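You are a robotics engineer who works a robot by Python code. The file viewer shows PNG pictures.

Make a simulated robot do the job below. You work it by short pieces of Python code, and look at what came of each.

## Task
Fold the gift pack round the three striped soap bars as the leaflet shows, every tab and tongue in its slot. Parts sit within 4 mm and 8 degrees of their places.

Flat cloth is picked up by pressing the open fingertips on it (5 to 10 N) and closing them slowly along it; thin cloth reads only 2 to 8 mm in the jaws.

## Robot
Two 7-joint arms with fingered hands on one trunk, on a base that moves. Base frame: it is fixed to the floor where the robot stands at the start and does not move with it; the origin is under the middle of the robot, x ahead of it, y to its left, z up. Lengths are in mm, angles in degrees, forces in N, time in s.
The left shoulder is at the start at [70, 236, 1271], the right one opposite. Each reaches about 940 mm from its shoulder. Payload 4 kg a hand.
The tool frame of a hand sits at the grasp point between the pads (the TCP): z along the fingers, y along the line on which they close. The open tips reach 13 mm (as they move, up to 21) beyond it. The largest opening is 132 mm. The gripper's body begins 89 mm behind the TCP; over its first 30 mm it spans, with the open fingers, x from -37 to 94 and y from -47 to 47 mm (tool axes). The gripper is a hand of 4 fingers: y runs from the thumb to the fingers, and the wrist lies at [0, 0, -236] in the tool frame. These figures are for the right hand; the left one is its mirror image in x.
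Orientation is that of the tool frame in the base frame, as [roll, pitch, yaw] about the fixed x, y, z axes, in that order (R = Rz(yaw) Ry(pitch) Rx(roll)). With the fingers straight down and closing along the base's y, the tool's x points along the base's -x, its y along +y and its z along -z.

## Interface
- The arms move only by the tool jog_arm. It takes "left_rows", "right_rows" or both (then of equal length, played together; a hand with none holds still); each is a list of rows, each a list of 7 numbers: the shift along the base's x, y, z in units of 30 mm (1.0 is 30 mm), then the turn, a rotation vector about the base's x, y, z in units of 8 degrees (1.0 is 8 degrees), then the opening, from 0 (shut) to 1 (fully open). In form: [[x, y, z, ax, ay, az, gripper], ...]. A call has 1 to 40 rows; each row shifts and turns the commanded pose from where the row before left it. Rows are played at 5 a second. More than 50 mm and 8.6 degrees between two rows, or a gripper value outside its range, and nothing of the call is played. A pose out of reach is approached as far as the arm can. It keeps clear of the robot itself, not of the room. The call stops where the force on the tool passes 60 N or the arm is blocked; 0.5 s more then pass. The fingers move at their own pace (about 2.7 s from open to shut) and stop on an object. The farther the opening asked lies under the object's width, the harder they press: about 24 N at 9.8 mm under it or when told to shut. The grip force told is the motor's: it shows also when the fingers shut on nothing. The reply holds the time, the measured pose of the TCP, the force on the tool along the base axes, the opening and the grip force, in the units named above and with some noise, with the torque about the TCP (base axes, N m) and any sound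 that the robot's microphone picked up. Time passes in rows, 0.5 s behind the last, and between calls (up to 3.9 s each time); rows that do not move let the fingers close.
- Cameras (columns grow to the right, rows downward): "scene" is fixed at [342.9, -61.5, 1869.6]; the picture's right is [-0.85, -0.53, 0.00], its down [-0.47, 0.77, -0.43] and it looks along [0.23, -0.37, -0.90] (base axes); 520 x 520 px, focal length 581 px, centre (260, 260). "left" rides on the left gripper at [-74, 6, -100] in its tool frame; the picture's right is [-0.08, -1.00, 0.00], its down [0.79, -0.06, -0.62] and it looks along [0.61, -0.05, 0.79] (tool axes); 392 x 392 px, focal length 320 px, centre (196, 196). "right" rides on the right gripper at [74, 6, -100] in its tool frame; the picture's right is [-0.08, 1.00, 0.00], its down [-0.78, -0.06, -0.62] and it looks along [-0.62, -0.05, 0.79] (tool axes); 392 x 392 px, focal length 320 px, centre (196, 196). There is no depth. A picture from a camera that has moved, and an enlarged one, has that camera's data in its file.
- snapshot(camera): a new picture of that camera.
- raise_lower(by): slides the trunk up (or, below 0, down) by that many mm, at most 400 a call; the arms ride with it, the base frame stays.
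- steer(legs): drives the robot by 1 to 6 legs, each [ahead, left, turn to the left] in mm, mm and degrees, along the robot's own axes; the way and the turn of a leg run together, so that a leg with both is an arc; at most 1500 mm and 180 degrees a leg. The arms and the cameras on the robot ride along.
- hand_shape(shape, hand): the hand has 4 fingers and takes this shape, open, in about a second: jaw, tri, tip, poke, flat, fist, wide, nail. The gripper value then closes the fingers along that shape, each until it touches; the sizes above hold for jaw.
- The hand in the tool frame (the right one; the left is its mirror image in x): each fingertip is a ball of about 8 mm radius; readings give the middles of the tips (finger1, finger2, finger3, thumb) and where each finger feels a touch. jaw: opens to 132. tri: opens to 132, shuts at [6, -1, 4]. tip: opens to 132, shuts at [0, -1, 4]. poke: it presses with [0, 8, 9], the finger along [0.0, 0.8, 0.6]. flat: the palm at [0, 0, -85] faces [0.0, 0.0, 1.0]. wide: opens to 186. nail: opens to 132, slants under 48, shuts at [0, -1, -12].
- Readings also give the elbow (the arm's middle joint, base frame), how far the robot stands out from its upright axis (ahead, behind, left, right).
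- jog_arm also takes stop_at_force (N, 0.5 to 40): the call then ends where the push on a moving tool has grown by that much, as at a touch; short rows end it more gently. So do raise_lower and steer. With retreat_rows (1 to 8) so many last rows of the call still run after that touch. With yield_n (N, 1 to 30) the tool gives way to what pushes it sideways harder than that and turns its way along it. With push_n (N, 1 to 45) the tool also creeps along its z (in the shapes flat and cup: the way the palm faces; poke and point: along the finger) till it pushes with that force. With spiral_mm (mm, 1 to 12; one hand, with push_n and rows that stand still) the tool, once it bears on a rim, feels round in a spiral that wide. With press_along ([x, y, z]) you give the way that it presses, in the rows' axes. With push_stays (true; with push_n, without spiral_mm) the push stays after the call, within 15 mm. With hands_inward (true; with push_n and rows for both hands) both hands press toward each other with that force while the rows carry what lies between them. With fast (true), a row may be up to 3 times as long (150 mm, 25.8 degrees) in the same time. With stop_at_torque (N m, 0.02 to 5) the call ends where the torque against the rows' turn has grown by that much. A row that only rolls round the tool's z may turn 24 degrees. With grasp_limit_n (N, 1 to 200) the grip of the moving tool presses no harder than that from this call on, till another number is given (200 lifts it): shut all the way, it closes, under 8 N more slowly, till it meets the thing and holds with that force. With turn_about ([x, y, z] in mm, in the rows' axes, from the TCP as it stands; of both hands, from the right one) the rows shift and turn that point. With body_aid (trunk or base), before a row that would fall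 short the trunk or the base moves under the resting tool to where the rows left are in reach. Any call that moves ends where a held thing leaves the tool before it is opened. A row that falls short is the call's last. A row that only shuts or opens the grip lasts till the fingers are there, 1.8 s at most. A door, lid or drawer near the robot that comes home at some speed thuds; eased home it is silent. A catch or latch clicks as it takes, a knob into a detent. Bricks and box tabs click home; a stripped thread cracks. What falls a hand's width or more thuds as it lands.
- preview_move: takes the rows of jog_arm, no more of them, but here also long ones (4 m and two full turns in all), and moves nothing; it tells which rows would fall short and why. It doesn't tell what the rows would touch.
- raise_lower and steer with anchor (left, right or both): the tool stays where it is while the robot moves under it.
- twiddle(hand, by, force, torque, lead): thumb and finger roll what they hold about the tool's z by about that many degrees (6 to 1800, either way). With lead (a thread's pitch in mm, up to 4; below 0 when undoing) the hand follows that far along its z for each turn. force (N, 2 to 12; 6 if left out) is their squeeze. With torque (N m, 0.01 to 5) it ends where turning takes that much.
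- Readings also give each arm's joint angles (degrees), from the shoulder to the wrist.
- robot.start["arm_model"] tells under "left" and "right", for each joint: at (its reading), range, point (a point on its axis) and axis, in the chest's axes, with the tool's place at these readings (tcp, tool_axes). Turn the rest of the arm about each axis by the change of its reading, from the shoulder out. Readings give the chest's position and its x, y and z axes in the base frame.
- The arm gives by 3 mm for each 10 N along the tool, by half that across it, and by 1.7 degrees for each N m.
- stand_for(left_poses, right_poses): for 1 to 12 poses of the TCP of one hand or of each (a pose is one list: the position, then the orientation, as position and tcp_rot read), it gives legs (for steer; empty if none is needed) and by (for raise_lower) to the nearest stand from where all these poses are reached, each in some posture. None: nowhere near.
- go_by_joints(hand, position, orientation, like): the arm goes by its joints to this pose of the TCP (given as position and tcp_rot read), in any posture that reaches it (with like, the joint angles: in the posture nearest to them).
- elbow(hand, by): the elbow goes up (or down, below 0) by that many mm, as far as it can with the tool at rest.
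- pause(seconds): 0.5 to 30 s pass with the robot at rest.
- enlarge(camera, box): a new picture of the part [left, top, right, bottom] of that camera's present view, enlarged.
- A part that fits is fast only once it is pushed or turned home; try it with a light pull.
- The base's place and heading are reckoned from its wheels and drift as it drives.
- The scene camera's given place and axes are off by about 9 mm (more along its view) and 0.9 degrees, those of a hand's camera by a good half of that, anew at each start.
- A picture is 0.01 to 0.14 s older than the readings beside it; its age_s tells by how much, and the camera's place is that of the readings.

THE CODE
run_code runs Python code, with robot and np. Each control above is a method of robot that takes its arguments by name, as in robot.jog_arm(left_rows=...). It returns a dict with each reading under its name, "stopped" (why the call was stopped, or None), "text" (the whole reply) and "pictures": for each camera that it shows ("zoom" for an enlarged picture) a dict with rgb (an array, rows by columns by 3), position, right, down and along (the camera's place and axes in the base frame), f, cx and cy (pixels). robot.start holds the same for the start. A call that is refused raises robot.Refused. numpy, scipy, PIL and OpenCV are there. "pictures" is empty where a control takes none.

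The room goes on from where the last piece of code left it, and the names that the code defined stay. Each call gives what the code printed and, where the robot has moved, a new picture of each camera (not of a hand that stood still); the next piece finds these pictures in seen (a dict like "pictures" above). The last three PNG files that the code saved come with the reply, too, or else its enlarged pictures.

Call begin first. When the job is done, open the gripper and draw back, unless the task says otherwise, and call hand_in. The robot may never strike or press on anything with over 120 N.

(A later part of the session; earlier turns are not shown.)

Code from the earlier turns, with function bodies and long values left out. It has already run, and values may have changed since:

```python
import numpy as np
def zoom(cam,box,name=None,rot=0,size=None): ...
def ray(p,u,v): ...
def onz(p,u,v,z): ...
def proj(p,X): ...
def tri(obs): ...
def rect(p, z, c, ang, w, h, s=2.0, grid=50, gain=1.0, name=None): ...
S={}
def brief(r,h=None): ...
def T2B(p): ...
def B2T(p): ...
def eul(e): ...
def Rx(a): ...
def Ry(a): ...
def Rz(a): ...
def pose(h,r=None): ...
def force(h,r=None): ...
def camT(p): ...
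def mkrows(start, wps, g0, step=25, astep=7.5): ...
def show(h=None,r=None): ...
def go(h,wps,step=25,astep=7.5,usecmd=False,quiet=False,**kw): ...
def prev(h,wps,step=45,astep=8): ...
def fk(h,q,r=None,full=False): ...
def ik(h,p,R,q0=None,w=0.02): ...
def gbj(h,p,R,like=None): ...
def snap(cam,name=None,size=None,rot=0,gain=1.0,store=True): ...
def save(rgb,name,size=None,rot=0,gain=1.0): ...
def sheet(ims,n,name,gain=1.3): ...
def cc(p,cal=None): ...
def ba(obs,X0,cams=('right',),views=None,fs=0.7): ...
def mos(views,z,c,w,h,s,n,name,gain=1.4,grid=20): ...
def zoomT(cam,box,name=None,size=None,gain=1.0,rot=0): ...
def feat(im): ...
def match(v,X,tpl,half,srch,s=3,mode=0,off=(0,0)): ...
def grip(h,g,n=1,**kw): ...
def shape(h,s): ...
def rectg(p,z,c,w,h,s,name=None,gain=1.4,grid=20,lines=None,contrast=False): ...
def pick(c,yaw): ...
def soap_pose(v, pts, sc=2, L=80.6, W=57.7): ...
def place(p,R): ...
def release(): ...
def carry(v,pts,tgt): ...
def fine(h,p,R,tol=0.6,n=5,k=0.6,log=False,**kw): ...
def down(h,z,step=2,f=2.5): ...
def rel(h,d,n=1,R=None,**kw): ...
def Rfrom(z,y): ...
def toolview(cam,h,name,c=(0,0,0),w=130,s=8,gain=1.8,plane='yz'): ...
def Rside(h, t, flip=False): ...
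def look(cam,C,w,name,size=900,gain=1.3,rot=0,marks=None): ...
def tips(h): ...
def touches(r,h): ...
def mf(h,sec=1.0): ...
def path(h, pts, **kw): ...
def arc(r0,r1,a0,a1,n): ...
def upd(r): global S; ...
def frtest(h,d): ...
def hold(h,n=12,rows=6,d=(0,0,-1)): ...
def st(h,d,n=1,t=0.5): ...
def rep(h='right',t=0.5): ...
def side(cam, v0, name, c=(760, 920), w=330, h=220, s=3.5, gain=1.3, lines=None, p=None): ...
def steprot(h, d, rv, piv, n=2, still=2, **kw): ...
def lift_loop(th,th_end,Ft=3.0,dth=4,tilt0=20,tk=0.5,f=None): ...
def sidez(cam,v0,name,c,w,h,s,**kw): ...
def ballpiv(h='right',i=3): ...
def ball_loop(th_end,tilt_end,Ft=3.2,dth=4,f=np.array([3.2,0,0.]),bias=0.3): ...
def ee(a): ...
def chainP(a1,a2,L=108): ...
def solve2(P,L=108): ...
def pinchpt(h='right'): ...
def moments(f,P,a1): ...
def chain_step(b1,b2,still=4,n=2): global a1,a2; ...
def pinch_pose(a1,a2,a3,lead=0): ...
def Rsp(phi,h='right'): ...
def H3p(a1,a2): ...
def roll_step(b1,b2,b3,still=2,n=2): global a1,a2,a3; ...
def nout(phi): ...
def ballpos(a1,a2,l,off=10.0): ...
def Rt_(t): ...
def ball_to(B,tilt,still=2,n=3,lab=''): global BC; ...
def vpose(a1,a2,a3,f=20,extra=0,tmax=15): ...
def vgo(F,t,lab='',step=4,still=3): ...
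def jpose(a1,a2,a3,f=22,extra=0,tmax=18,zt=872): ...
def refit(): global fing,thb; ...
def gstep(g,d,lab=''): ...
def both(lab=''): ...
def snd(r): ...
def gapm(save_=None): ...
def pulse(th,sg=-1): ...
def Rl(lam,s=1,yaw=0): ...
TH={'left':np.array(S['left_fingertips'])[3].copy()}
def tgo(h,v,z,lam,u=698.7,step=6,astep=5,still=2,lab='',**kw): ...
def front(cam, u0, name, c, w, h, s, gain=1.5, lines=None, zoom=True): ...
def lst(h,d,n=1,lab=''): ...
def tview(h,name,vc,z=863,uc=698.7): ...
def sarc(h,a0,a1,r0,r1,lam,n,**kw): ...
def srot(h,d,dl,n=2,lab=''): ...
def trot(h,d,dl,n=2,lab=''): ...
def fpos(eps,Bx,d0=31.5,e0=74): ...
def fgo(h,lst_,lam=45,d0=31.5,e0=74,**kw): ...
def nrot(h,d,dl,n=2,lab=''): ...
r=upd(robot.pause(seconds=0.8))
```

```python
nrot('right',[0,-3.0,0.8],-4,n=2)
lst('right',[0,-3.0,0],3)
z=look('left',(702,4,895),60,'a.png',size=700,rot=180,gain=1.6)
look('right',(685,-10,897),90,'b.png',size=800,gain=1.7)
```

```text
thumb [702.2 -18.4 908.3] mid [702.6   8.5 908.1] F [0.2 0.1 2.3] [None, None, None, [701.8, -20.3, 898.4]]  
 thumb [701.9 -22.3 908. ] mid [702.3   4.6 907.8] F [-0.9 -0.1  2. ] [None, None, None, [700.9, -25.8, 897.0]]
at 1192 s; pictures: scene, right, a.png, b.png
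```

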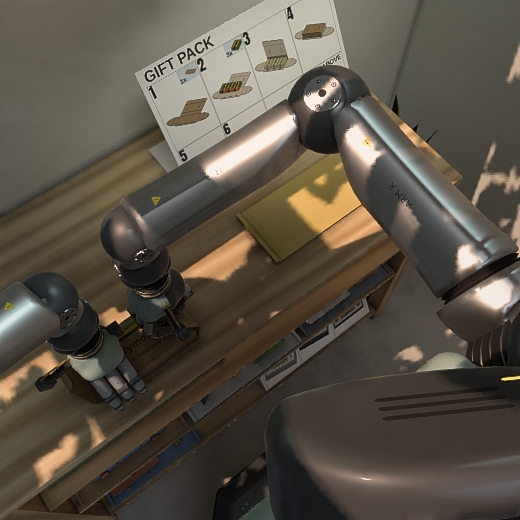

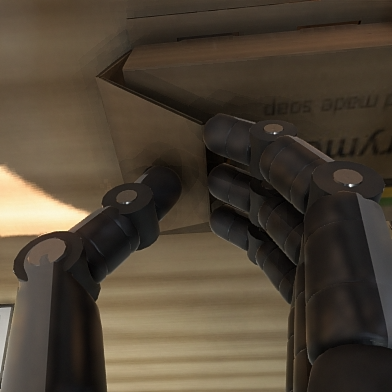

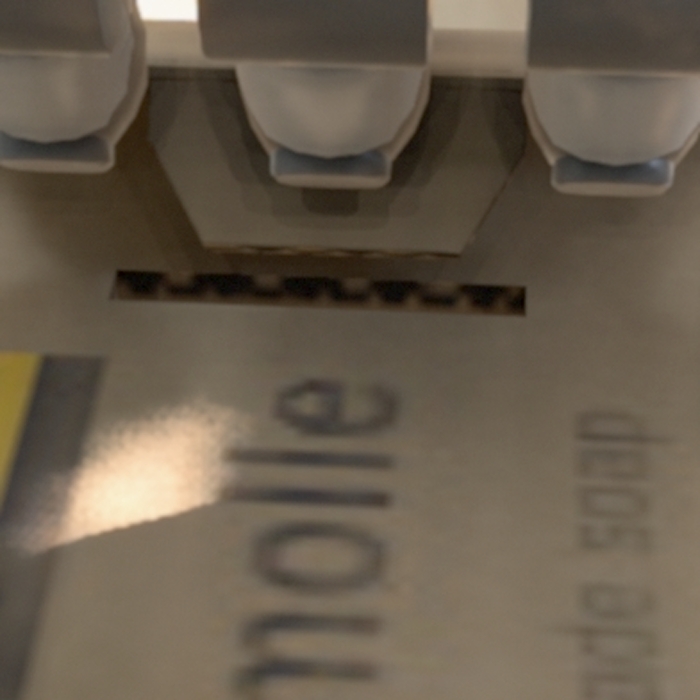

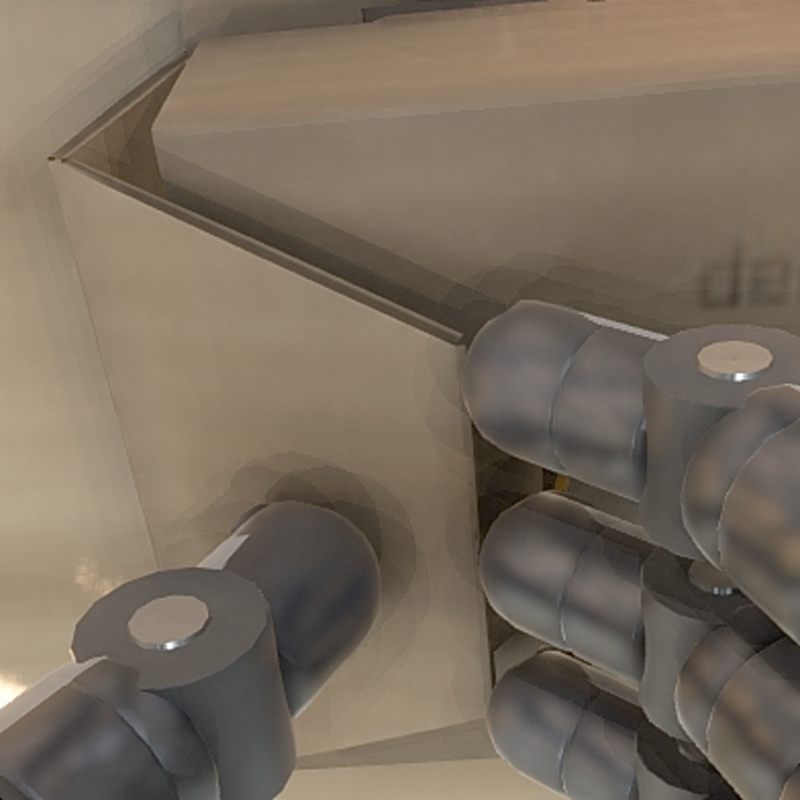

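```python
nrot('right',[0,0.3,-3.2],-3,n=3)
z=look('left',(702,4,895),60,'a.png',size=600,rot=180,gain=1.6)
nrot('right',[0,3.5,-1.2],0,n=3)
z=look('left',(702,4,895),60,'b.png',size=600,rot=180,gain=1.6)
look('right',(685,-10,897),90,'c.png',size=800,gain=1.7)
```

```text
thumb [702.7 -18.3 908.8] mid [702.7   9.2 904.5] F [-1.2  0.6  4. ] [None, [703.2, 3.8, 899.2], None, [700.8, -21.1, 897.6]]  
 thumb [700.6 -16.6 905.6] mid [701.6  11.3 903.4] F [0.9 0.1 3.7] [None, None, None, [699.8, -18.7, 894.9]]
at 1194 s; pictures: scene, right, a.png, b.png, c.png
```

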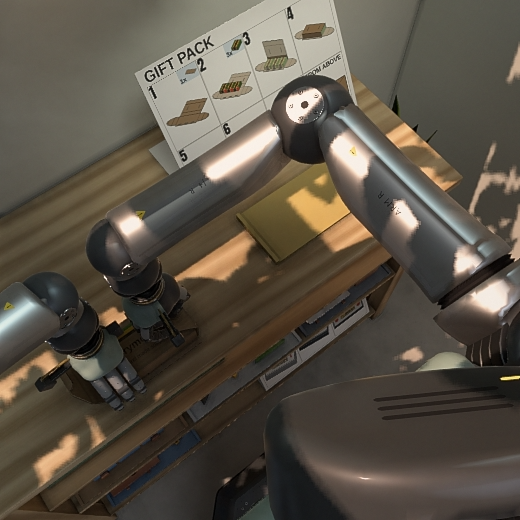

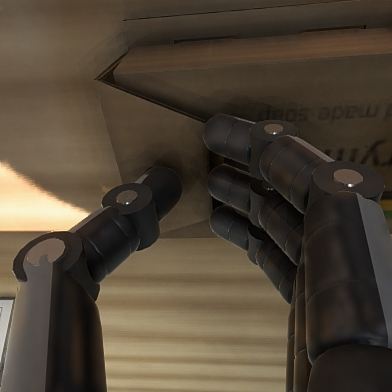

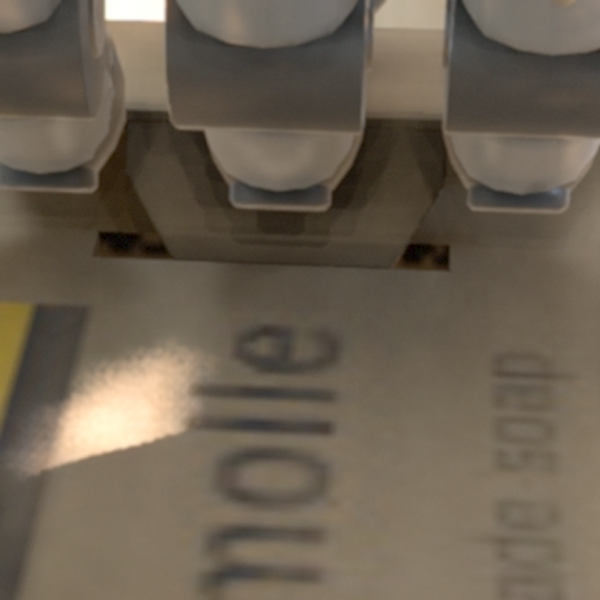

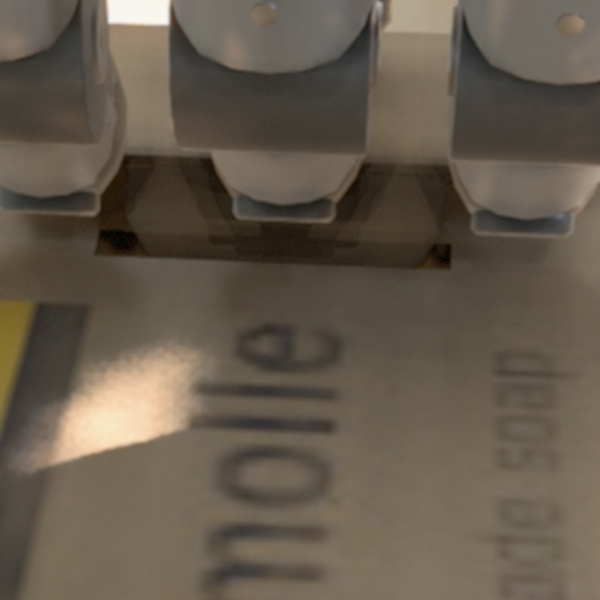

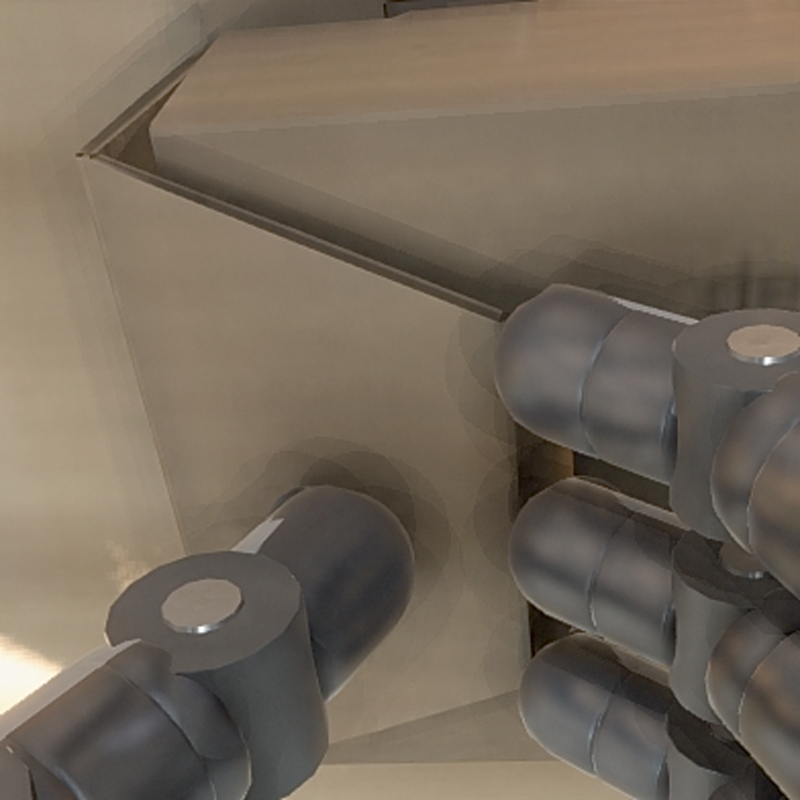

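```python
nrot('right',[0,1.5,-1.0],8,n=3)
nrot('right',[0,2.0,-1.0],8,n=3)
look('right',(685,-10,897),90,'a.png',size=700,gain=1.7)
lst('right',[0,2.5,-1.5],3)
z=look('left',(702,4,895),60,'b.png',size=600,rot=180,gain=1.6)
look('right',(685,-10,897),90,'c.png',size=800,gain=1.7)
```

```text
thumb [701.6 -15.6 906.5] mid [702.5  12.3 908.4] F [0.9 0.1 3.4] [None, None, None, [700.6, -16.8, 895.5]]  ['heard: click']
 thumb [701.8 -17.4 905.3] mid [702.1   9.9 910.6] F [-0.7 -0.8  5. ] [None, None, None, [701.2, -17.1, 894.7]]  
 thumb [702.4 -15.7 906.4] mid [702.1  12.3 910.2] F [-1.2 -2.6  7.9] [None, None, None, [700.6, -16.6, 894.3]]
at 1199 s; pictures: scene, right, a.png, b.png, c.png
```

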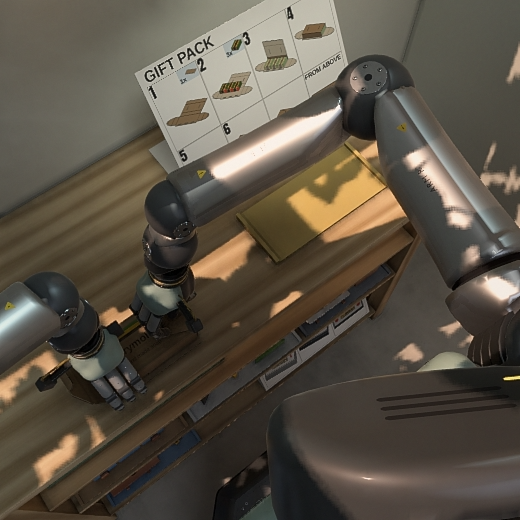

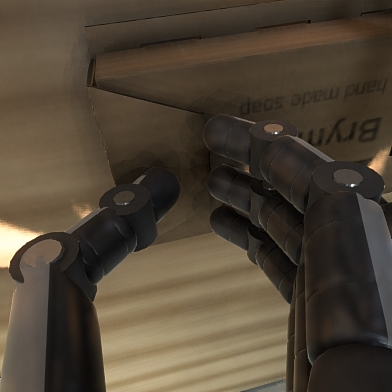

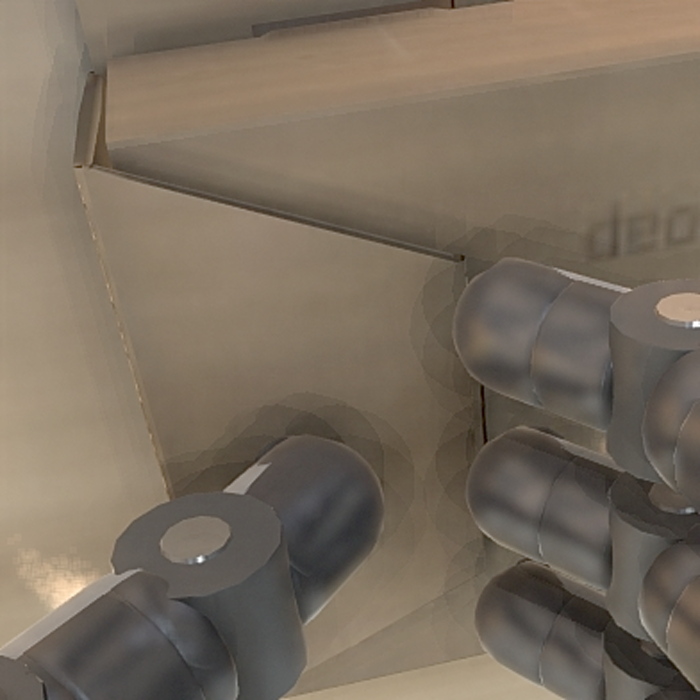

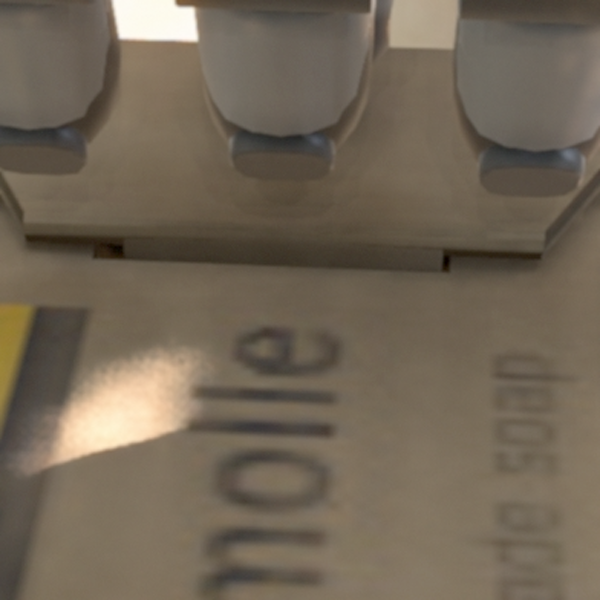

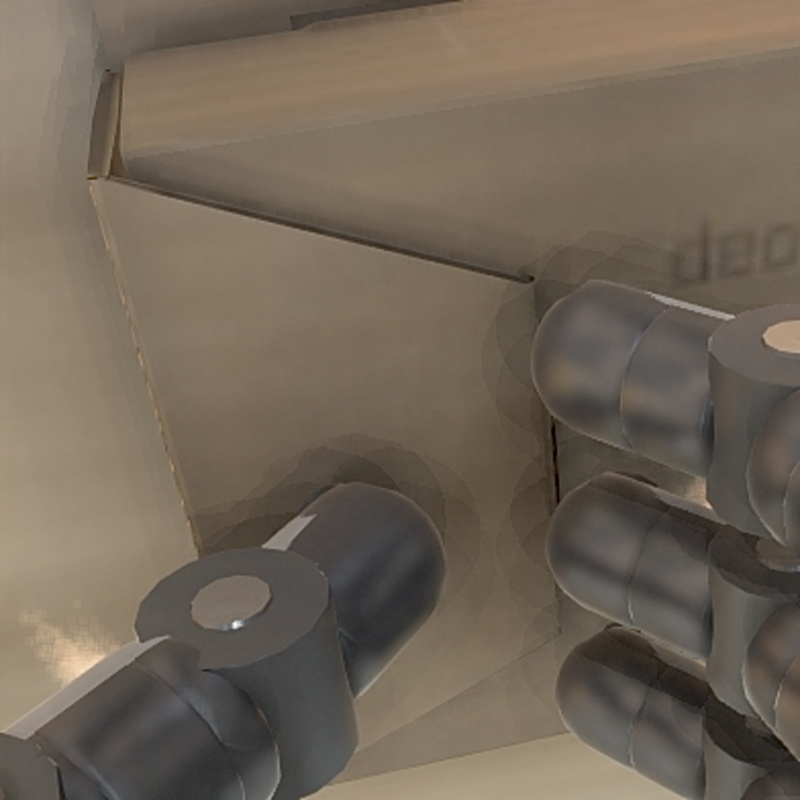

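```python
lst('right',[0,0.5,-2.5],2)
upd(robot.pause(seconds=1.5))
for i in range(5):
    f=lst('right',[0,-0.5,2.0],2)
    if i>=2: look('left',(702,4,895),60,'abc'[i-2]+'.png',size=600,rot=180,gain=1.6)
```

```text
thumb [702.3 -15.7 906.1] mid [702.2  11.9 909.8] F [-1.3 -5.  12.8] [None, None, None, [700.9, -15.4, 894.2]] 
 thumb [701.3 -15.6 903.9] mid [701.9  12.2 909.9] F [-2.  -3.3  9.4] [None, None, None, [701.3, -14.7, 893.5]] 
 thumb [702.6 -15.4 905.6] mid [703.2  12.3 911.7] F [-0.7 -0.9  4.1] [None, None, None, [703.3, -15.4, 894.9]] 
 thumb [701.7 -17.2 905.4] mid [702.3  10.5 911.6] F [ 0.6 -0.6  1.5] [None, None, None, [701.3, -16.2, 895.0]] 
 thumb [702.2 -16.6 907.2] mid [702.8  11.1 913.4] F [ 0.   0.  -0.1] None 
 thumb [700.7 -17.4 908.1] mid [701.3  10.4 914.3] F [-0.2  0.   0.2] None
at 1208 s; pictures: scene, right, a.png, b.png, c.png
```

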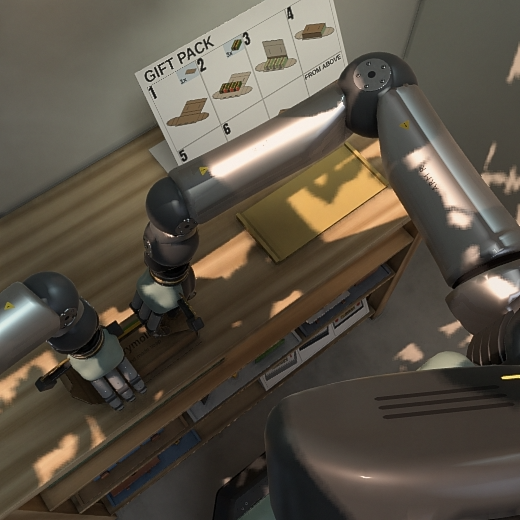

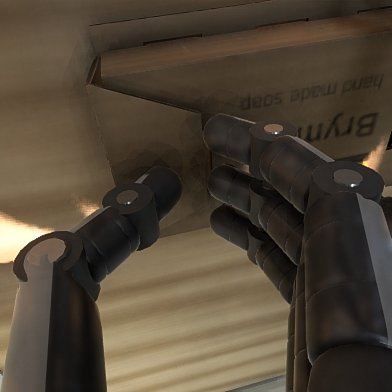

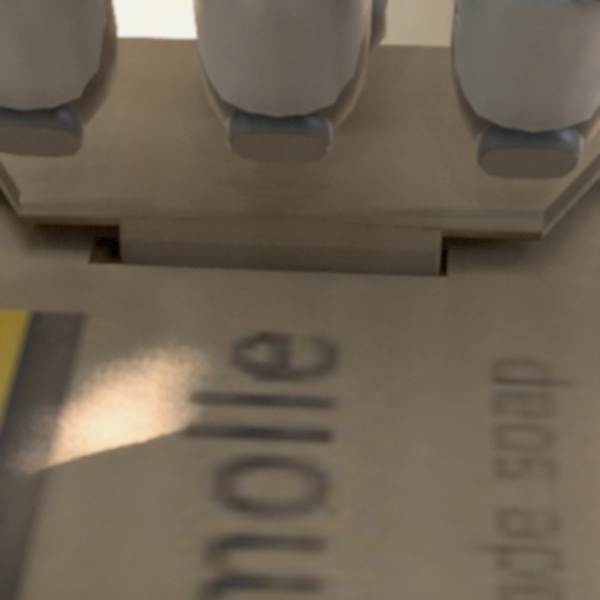

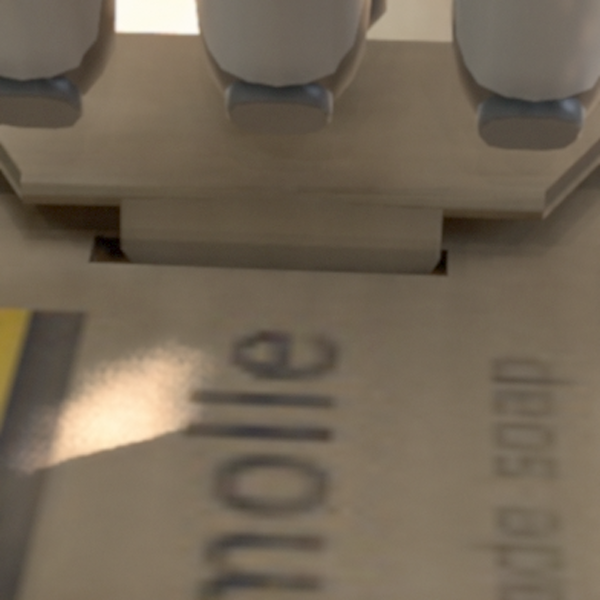

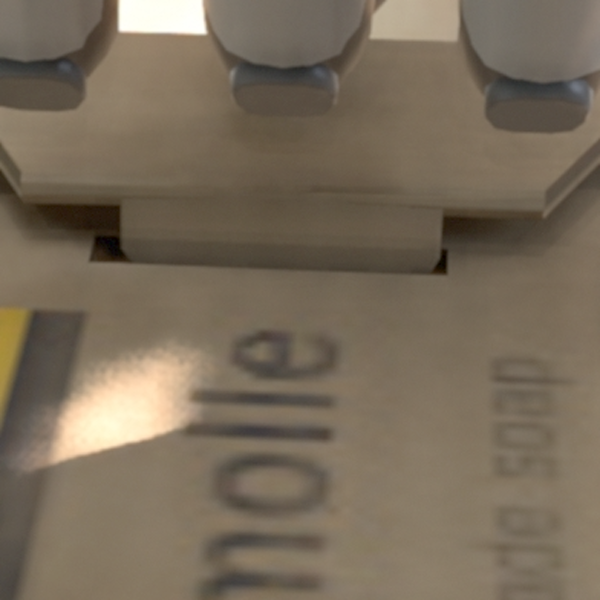

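```python
r=rel('right',[0,-5,25],3);print(snd(r))
r=grip('right',0.9,1,grasp_limit_n=200);upd(robot.pause(seconds=1.5))
Rv=Rfrom([np.sin(np.radians(0)),0,-1],[0,1,0])
p,R=pose('right')
r=go('right',[(np.array([640,-35,935.]),Rl(0,-1)),(None,None,None,2)],step=10,quiet=True,stop_at_force=4);print(r['stopped'],tips('right').round(0))
upd(robot.pause(seconds=3))
snap('right','a.png',size=800,gain=1.6)
look('right',(670,-15,880),100,'b.png',size=900,gain=1.7,rot=0)
z=look('left',(702,4,895),60,'c.png',size=600,rot=180,gain=1.6)
```

```text
[]
None [[ 618.   35.  929.]
 [ 642.   35.  930.]
 [ 664.   35.  930.]
 [ 640. -101.  931.]]
at 1220 s; pictures: scene, right, a.png, b.png, c.png
```

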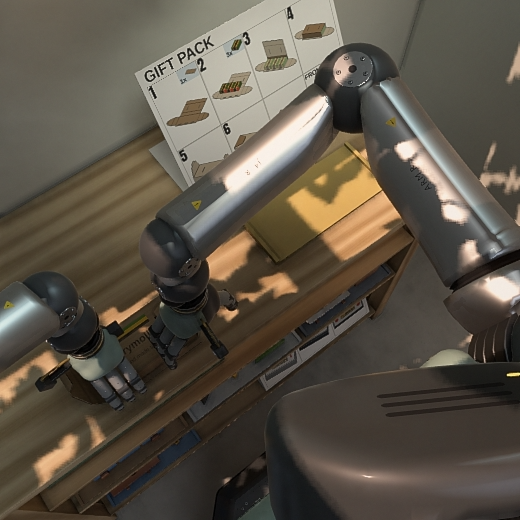

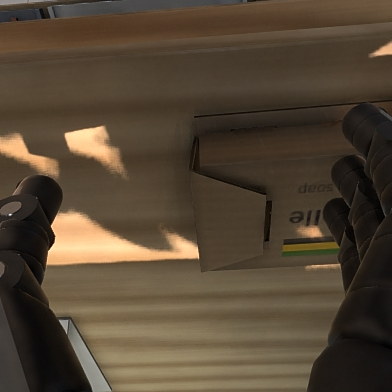

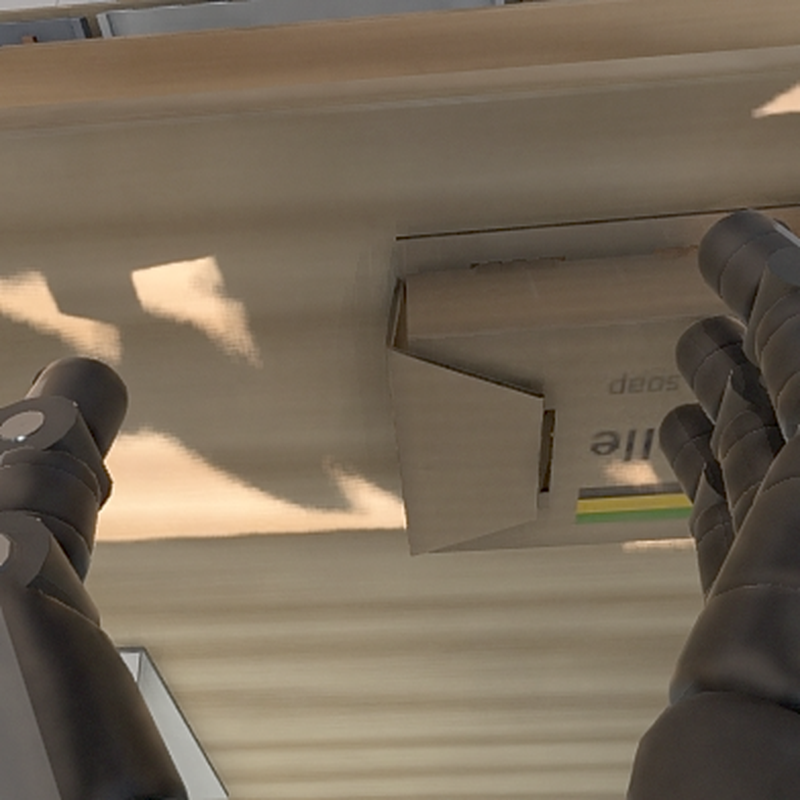

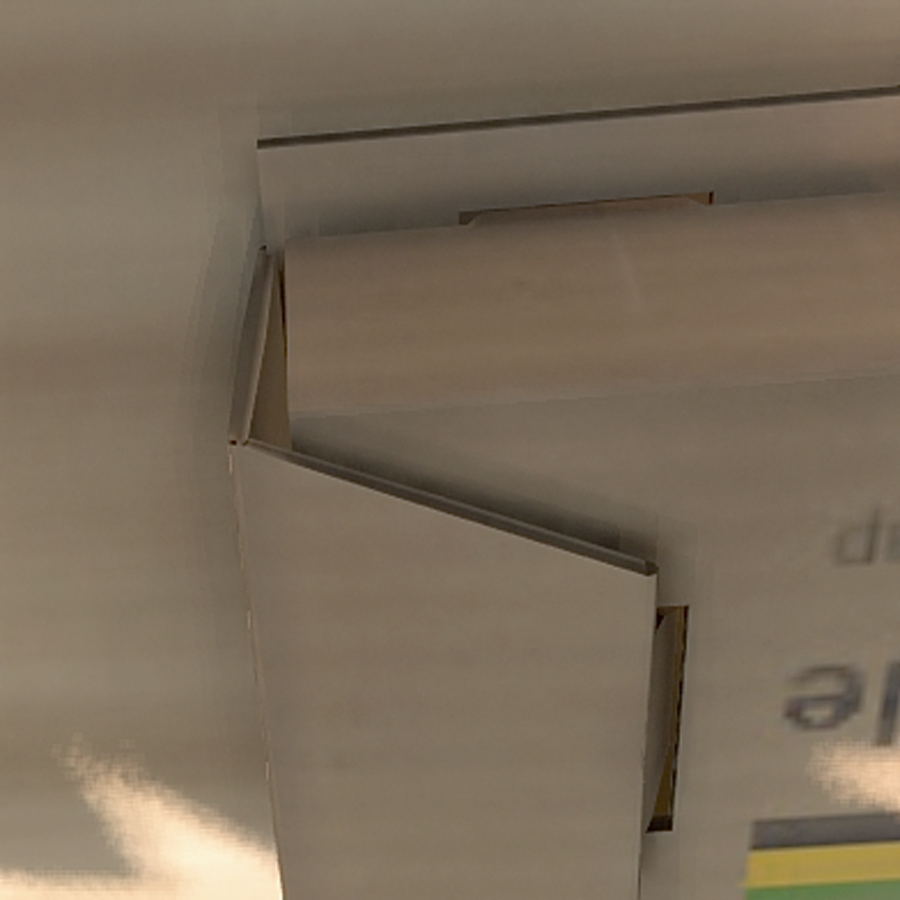

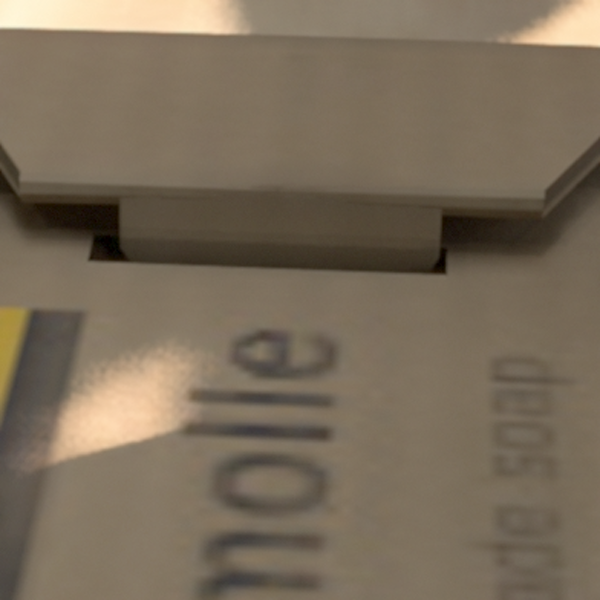

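```python
p,R=pose('left')
r=go('left',[(p+[0,0,75],R),(np.array([700,200,1010.]),Rt_(0.3),0.18),(np.array([700,235,985.]),Rl(45)),(None,None,None,3)],quiet=True);print(r['stopped'],'reach' in r['text'])
r=go('right',[(np.array([660,-60,990.]),Rl(0,-1)),(np.array([700,-60,990.]),Rt_(0.3)),(None,None,None,2)],quiet=True);print(r['stopped'],'reach' in r['text'])
TH['left']=np.array(S['left_fingertips'])[3].copy();print(S['left_fingertips'])
z=zoomT('scene',[40,240,270,470]);rectg(z,853,(698,58),440,180,2.6,'a.png');rectg(z,891,(700,60),260,130,4.4,'b.png')
```

```text
None False
None False
[[-23.4, 20.5, 5.9], [0.1, 19.7, 4.8], [23.6, 19.8, 5.1], [-0.1, -20.3, 2.8]]
at 1230 s; pictures: scene, right, left, a.png, b.png
```

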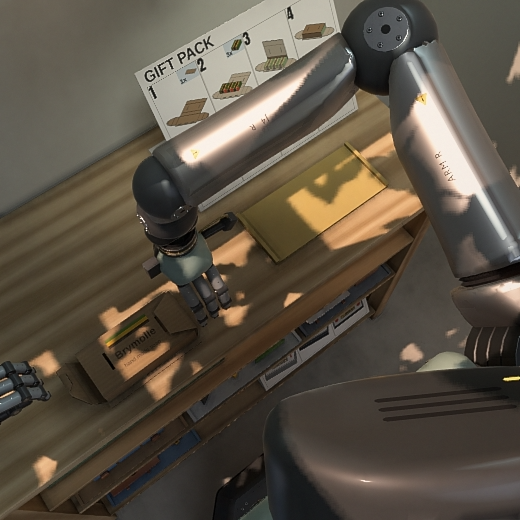

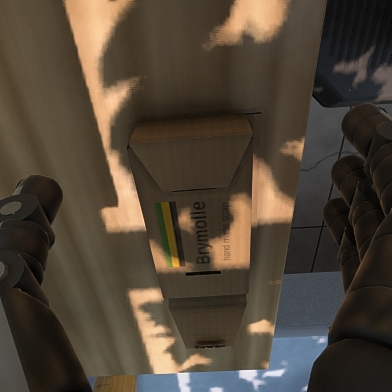

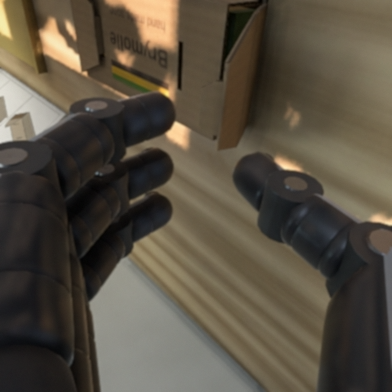

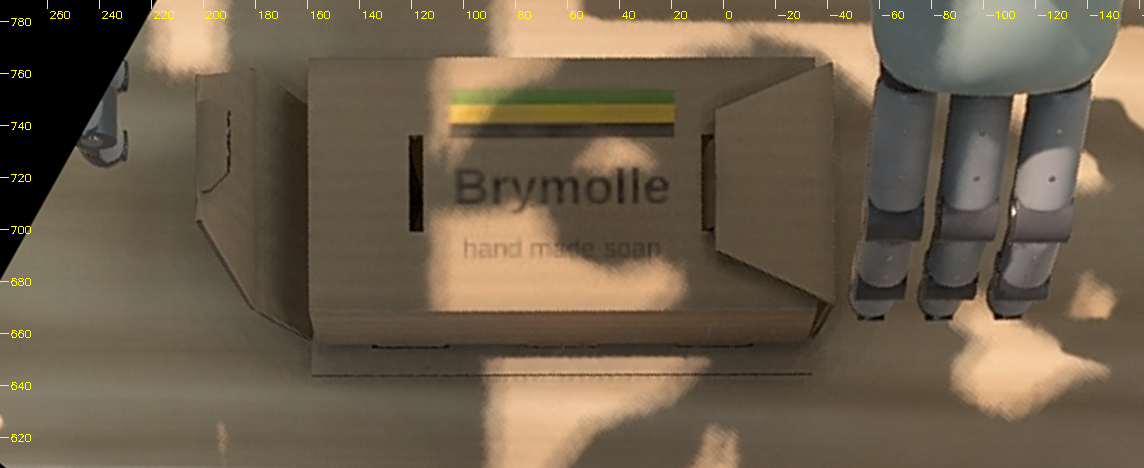

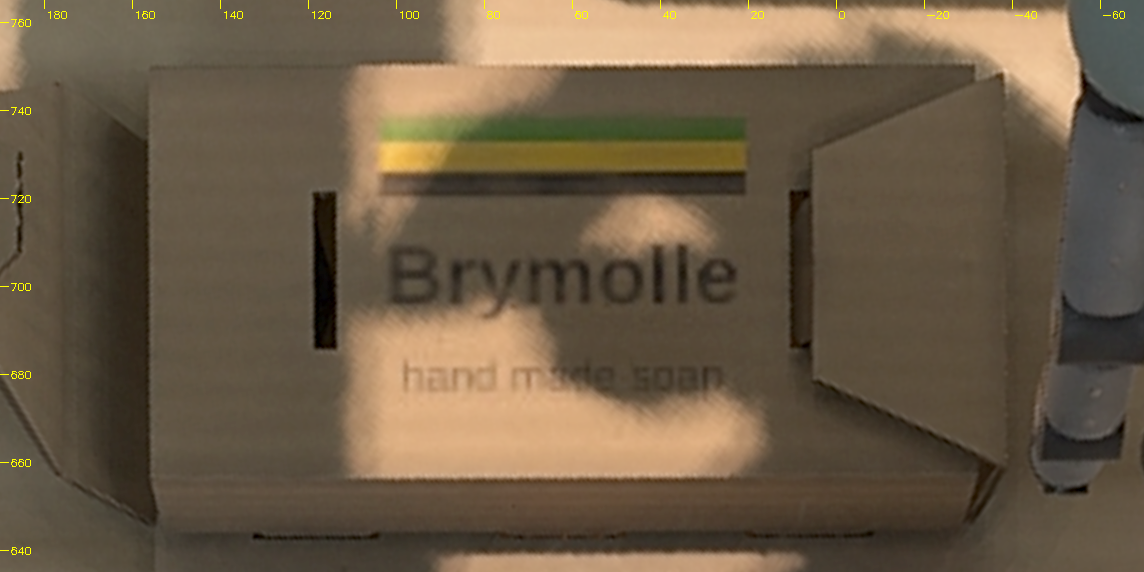

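```python
UC=702.5;VC=62.3
R=Rt_(0.3)
r=go('right',[(np.array([701.5,2,985.]),R),(np.array([701.5,2,925.]),R)],quiet=True)
r=go('right',[(np.array([701.5,2,874.5]),R),(None,None,None,2)],step=8,quiet=True,stop_at_force=4);print(r['stopped']);fine('right',[701.5,2,874.5],R,tol=1.0,n=2)
r=grip('right',0.5,9,grasp_limit_n=5);r=grip('right',0.5,3,grasp_limit_n=10);both()
tgo('left',VC+96.3+44+20,913+36,45,u=UC,step=15)
tgo('left',VC+96.3+44,913,45,u=UC,step=6,stop_at_force=3)
snap('left','a.png',size=700,gain=1.6)
sarc('left',54.4,80,75.5,74,45,7)
sarc('left',80,92,74,73.5,45,4)
snap('left','b.png',size=700,gain=1.6)
```

```text
None
 L [676.8 213.  995.5] [ 0.2  0.1 -0.3] None 
   R [[652.4, 2.5, 868.8], [760.4, 1.9, 870.2]] [ 0.3 -0.1 -0.3] [[658.1, -20.1, 870.0], [659.0, 2.1, 869.8], [658.0, 25.4, 870.1], [753.2, 2.3, 888.8]] 
 thumb [700.6 223.7 948.5] mid [700.8 193.8 975.1] F [ 0.2 -0.1 -0.1] None   
 thumb [703.9 200.4 912.1] mid [704.1 170.8 939.1] F [0.2 0.3 0.3] None   
80 thumb [703.7 172.3 923.6] F [ 0.   0.9 -0.2] [None, None, None, [703.6, 164.5, 923.0]]   
92 thumb [703.4 158.7 925.6] F [ 0.4  2.8 -0.2] [None, None, None, [705.9, 150.7, 919.7]]
at 1246 s; pictures: scene, right, left, a.png, b.png
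```

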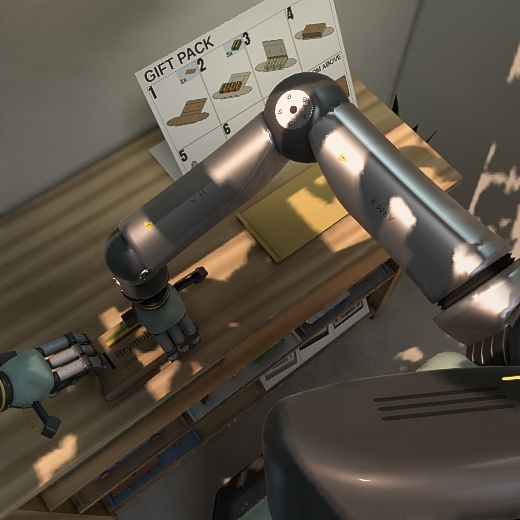

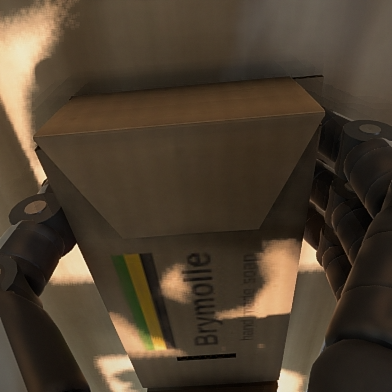

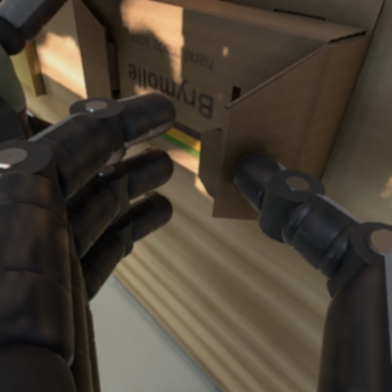

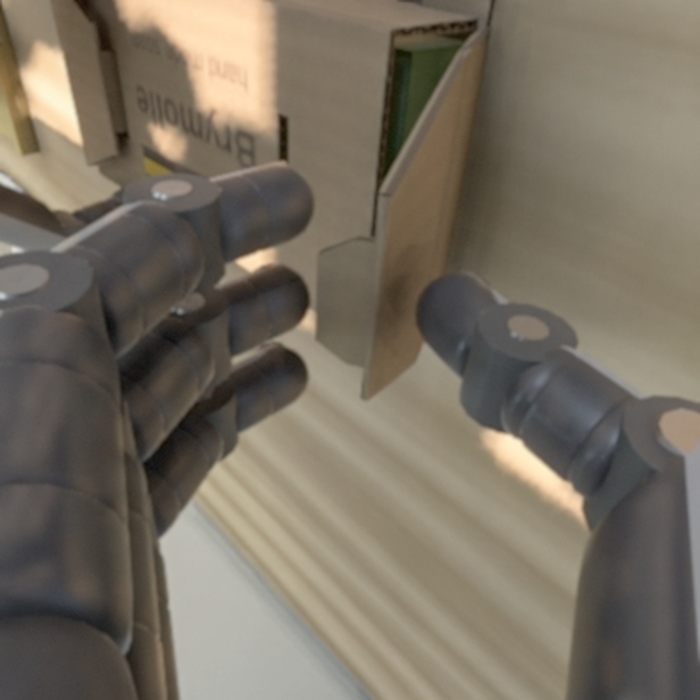

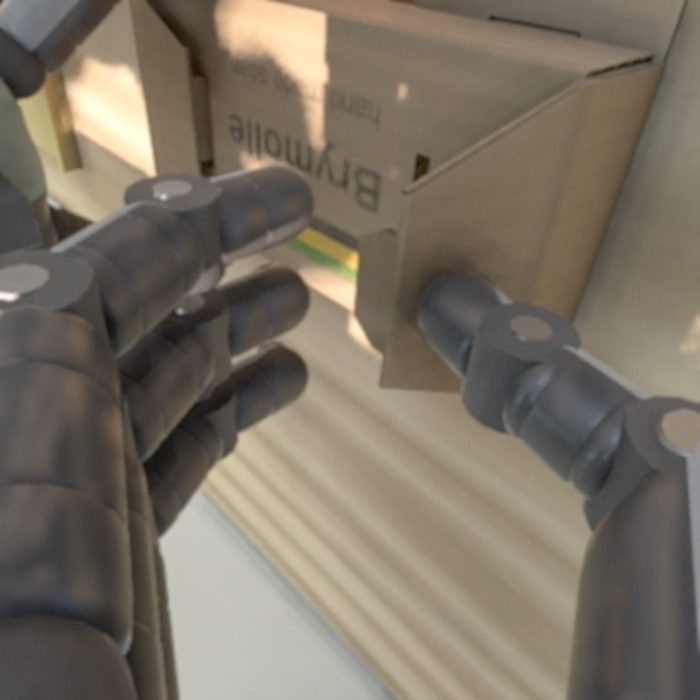

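```python
fgo('left',[(68,0.7),(62,0.7),(56,0.7),(50,0.5)])
fgo('left',[(44,0),(38,-1),(32,-2),(26,-3.0)])
lst('left',[0,2.5,-0.5],2)
r=grip('right',0.9,1,grasp_limit_n=200);upd(robot.pause(seconds=0.5));print(snd(r))
r=go('right',[(np.array([706,5,905.]),Rside('right',18)),(None,None,None,2)],step=8,quiet=True,stop_at_force=4);print(r['stopped']);both()
look('right',(703,116,897),70,'a.png',size=800,rot=180,gain=1.6)
snap('left','b.png',size=800,gain=1.6)
```

```text
(50, 0.5) want 147.3 920.7 thumb [702.8 149.5 919.9] F [1.2 4.7 2.1] [None, None, None, [704.5, 143.3, 910.7]]   
(26, -3.0) want 143.5 912.4 thumb [702.2 138.6 912.2] F [-0.5  3.4  3. ] [None, None, None, [705.3, 132.8, 902.8]]   
 thumb [703.3 141.2 912.3] mid [702.9 111.1 940.5] F [ 0.6 -0.   3.5] [None, None, None, [705.7, 134.1, 902.9]] 
[]
None
 L [678.  111.7 939. ] [0.  0.4 3. ] [None, None, None, [705.1, 136.4, 902.0]] 
   R [[639.3, 6.5, 901.7], [775.6, 5.9, 902.6]] [-0.2 -0.2  0.2] None
at 1255 s; pictures: scene, right, left, a.png, b.png
```

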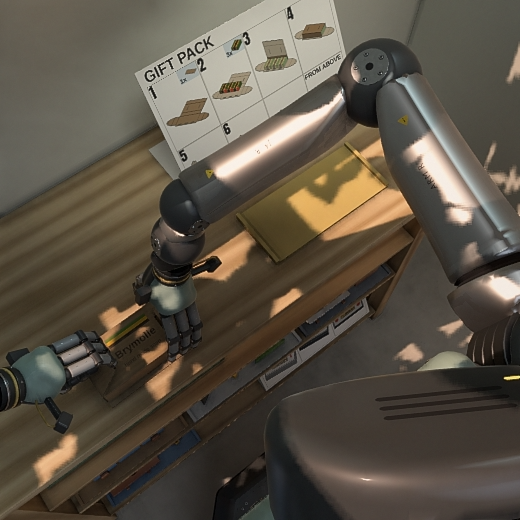

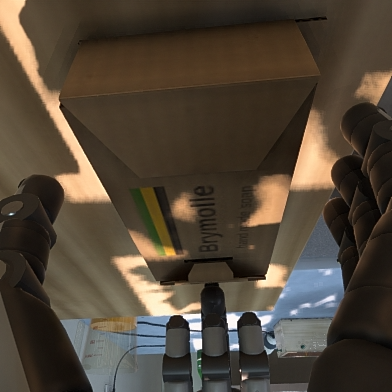

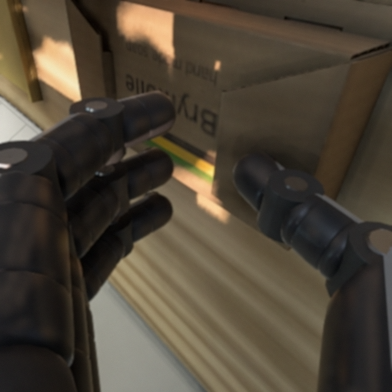

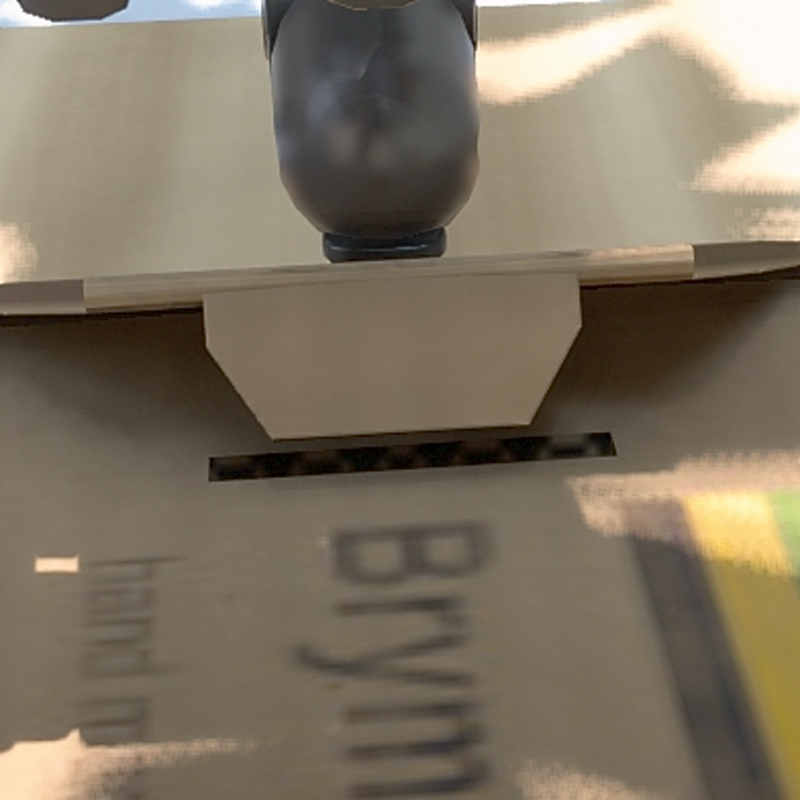

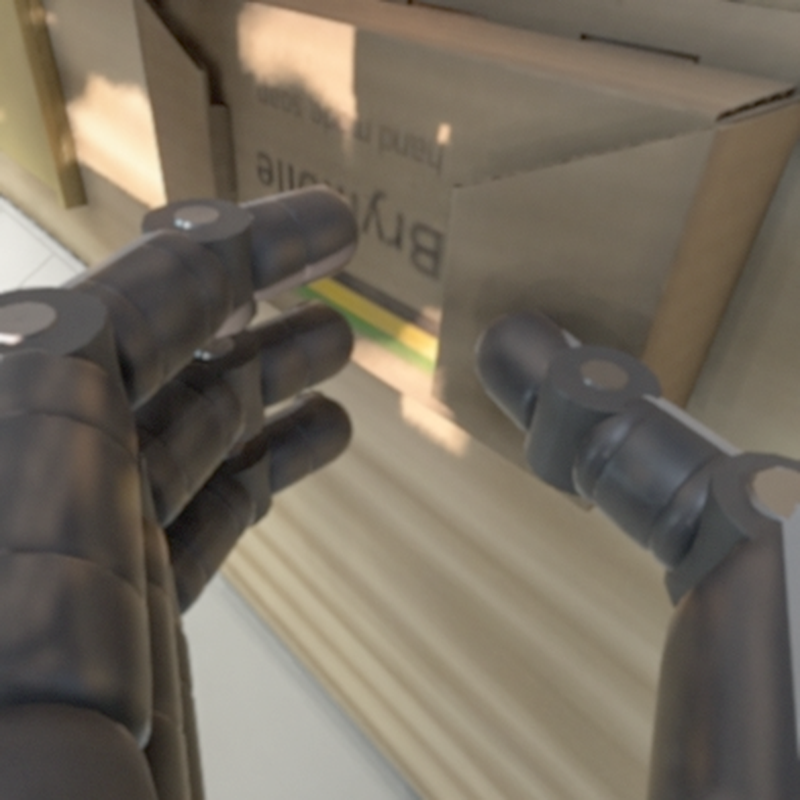

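```python
for k in range(4): nrot('left',[0,0.5,0.2],-10.5,n=3)
print(np.degrees(np.arcsin(-pose('left')[1][1,2])))
look('left',(686,130,897),90,'a.png',size=700,gain=1.7)
r=grip('left',0.07,6,grasp_limit_n=2.5);print(r['left_finger_gap'],r['left_gripper_force'],snd(r))
r=upd(robot.pause(seconds=0.8));print(tips('left').round(1),B2T(r['left_mean force']).round(1),touches(r,'left'),r['left_finger_gap'],r['left_gripper_force'])
look('right',(703,116,897),70,'b.png',size=700,rot=180,gain=1.6)
look('left',(686,130,897),90,'c.png',size=800,gain=1.7)
```

```text
thumb [701.5 143.2 911.8] mid [702.5 108.6 934.8] F [-0.   0.1  2.6] [None, None, None, [705.5, 139.1, 901.9]]  
 thumb [700.6 140.  913.4] mid [701.5 101.7 927.8] F [-1.3  0.6  2.2] [None, None, None, [703.8, 138.9, 900.6]]  
 thumb [701.8 140.5 911. ] mid [701.9  99.3 920.8] F [-0.6  1.1  2.6] [None, None, None, [703.4, 140.6, 900.3]]  
 thumb [702.9 137.7 912.9] mid [702.6  96.  913.8] F [0.  1.6 2. ] [None, None, None, [703.9, 140.3, 902.3]]  
3.099957464453958
7.6 0.2 []
[[679.7 102.1 912.6]
 [702.5 103.6 912.9]
 [726.2 104.1 912.4]
 [703.  129.1 912.8]] [-0.1  2.   2.3] [None, None, None, [703.8, 131.1, 901.5]] 7.6 0.1
at 1264 s; pictures: scene, left, a.png, b.png, c.png
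```

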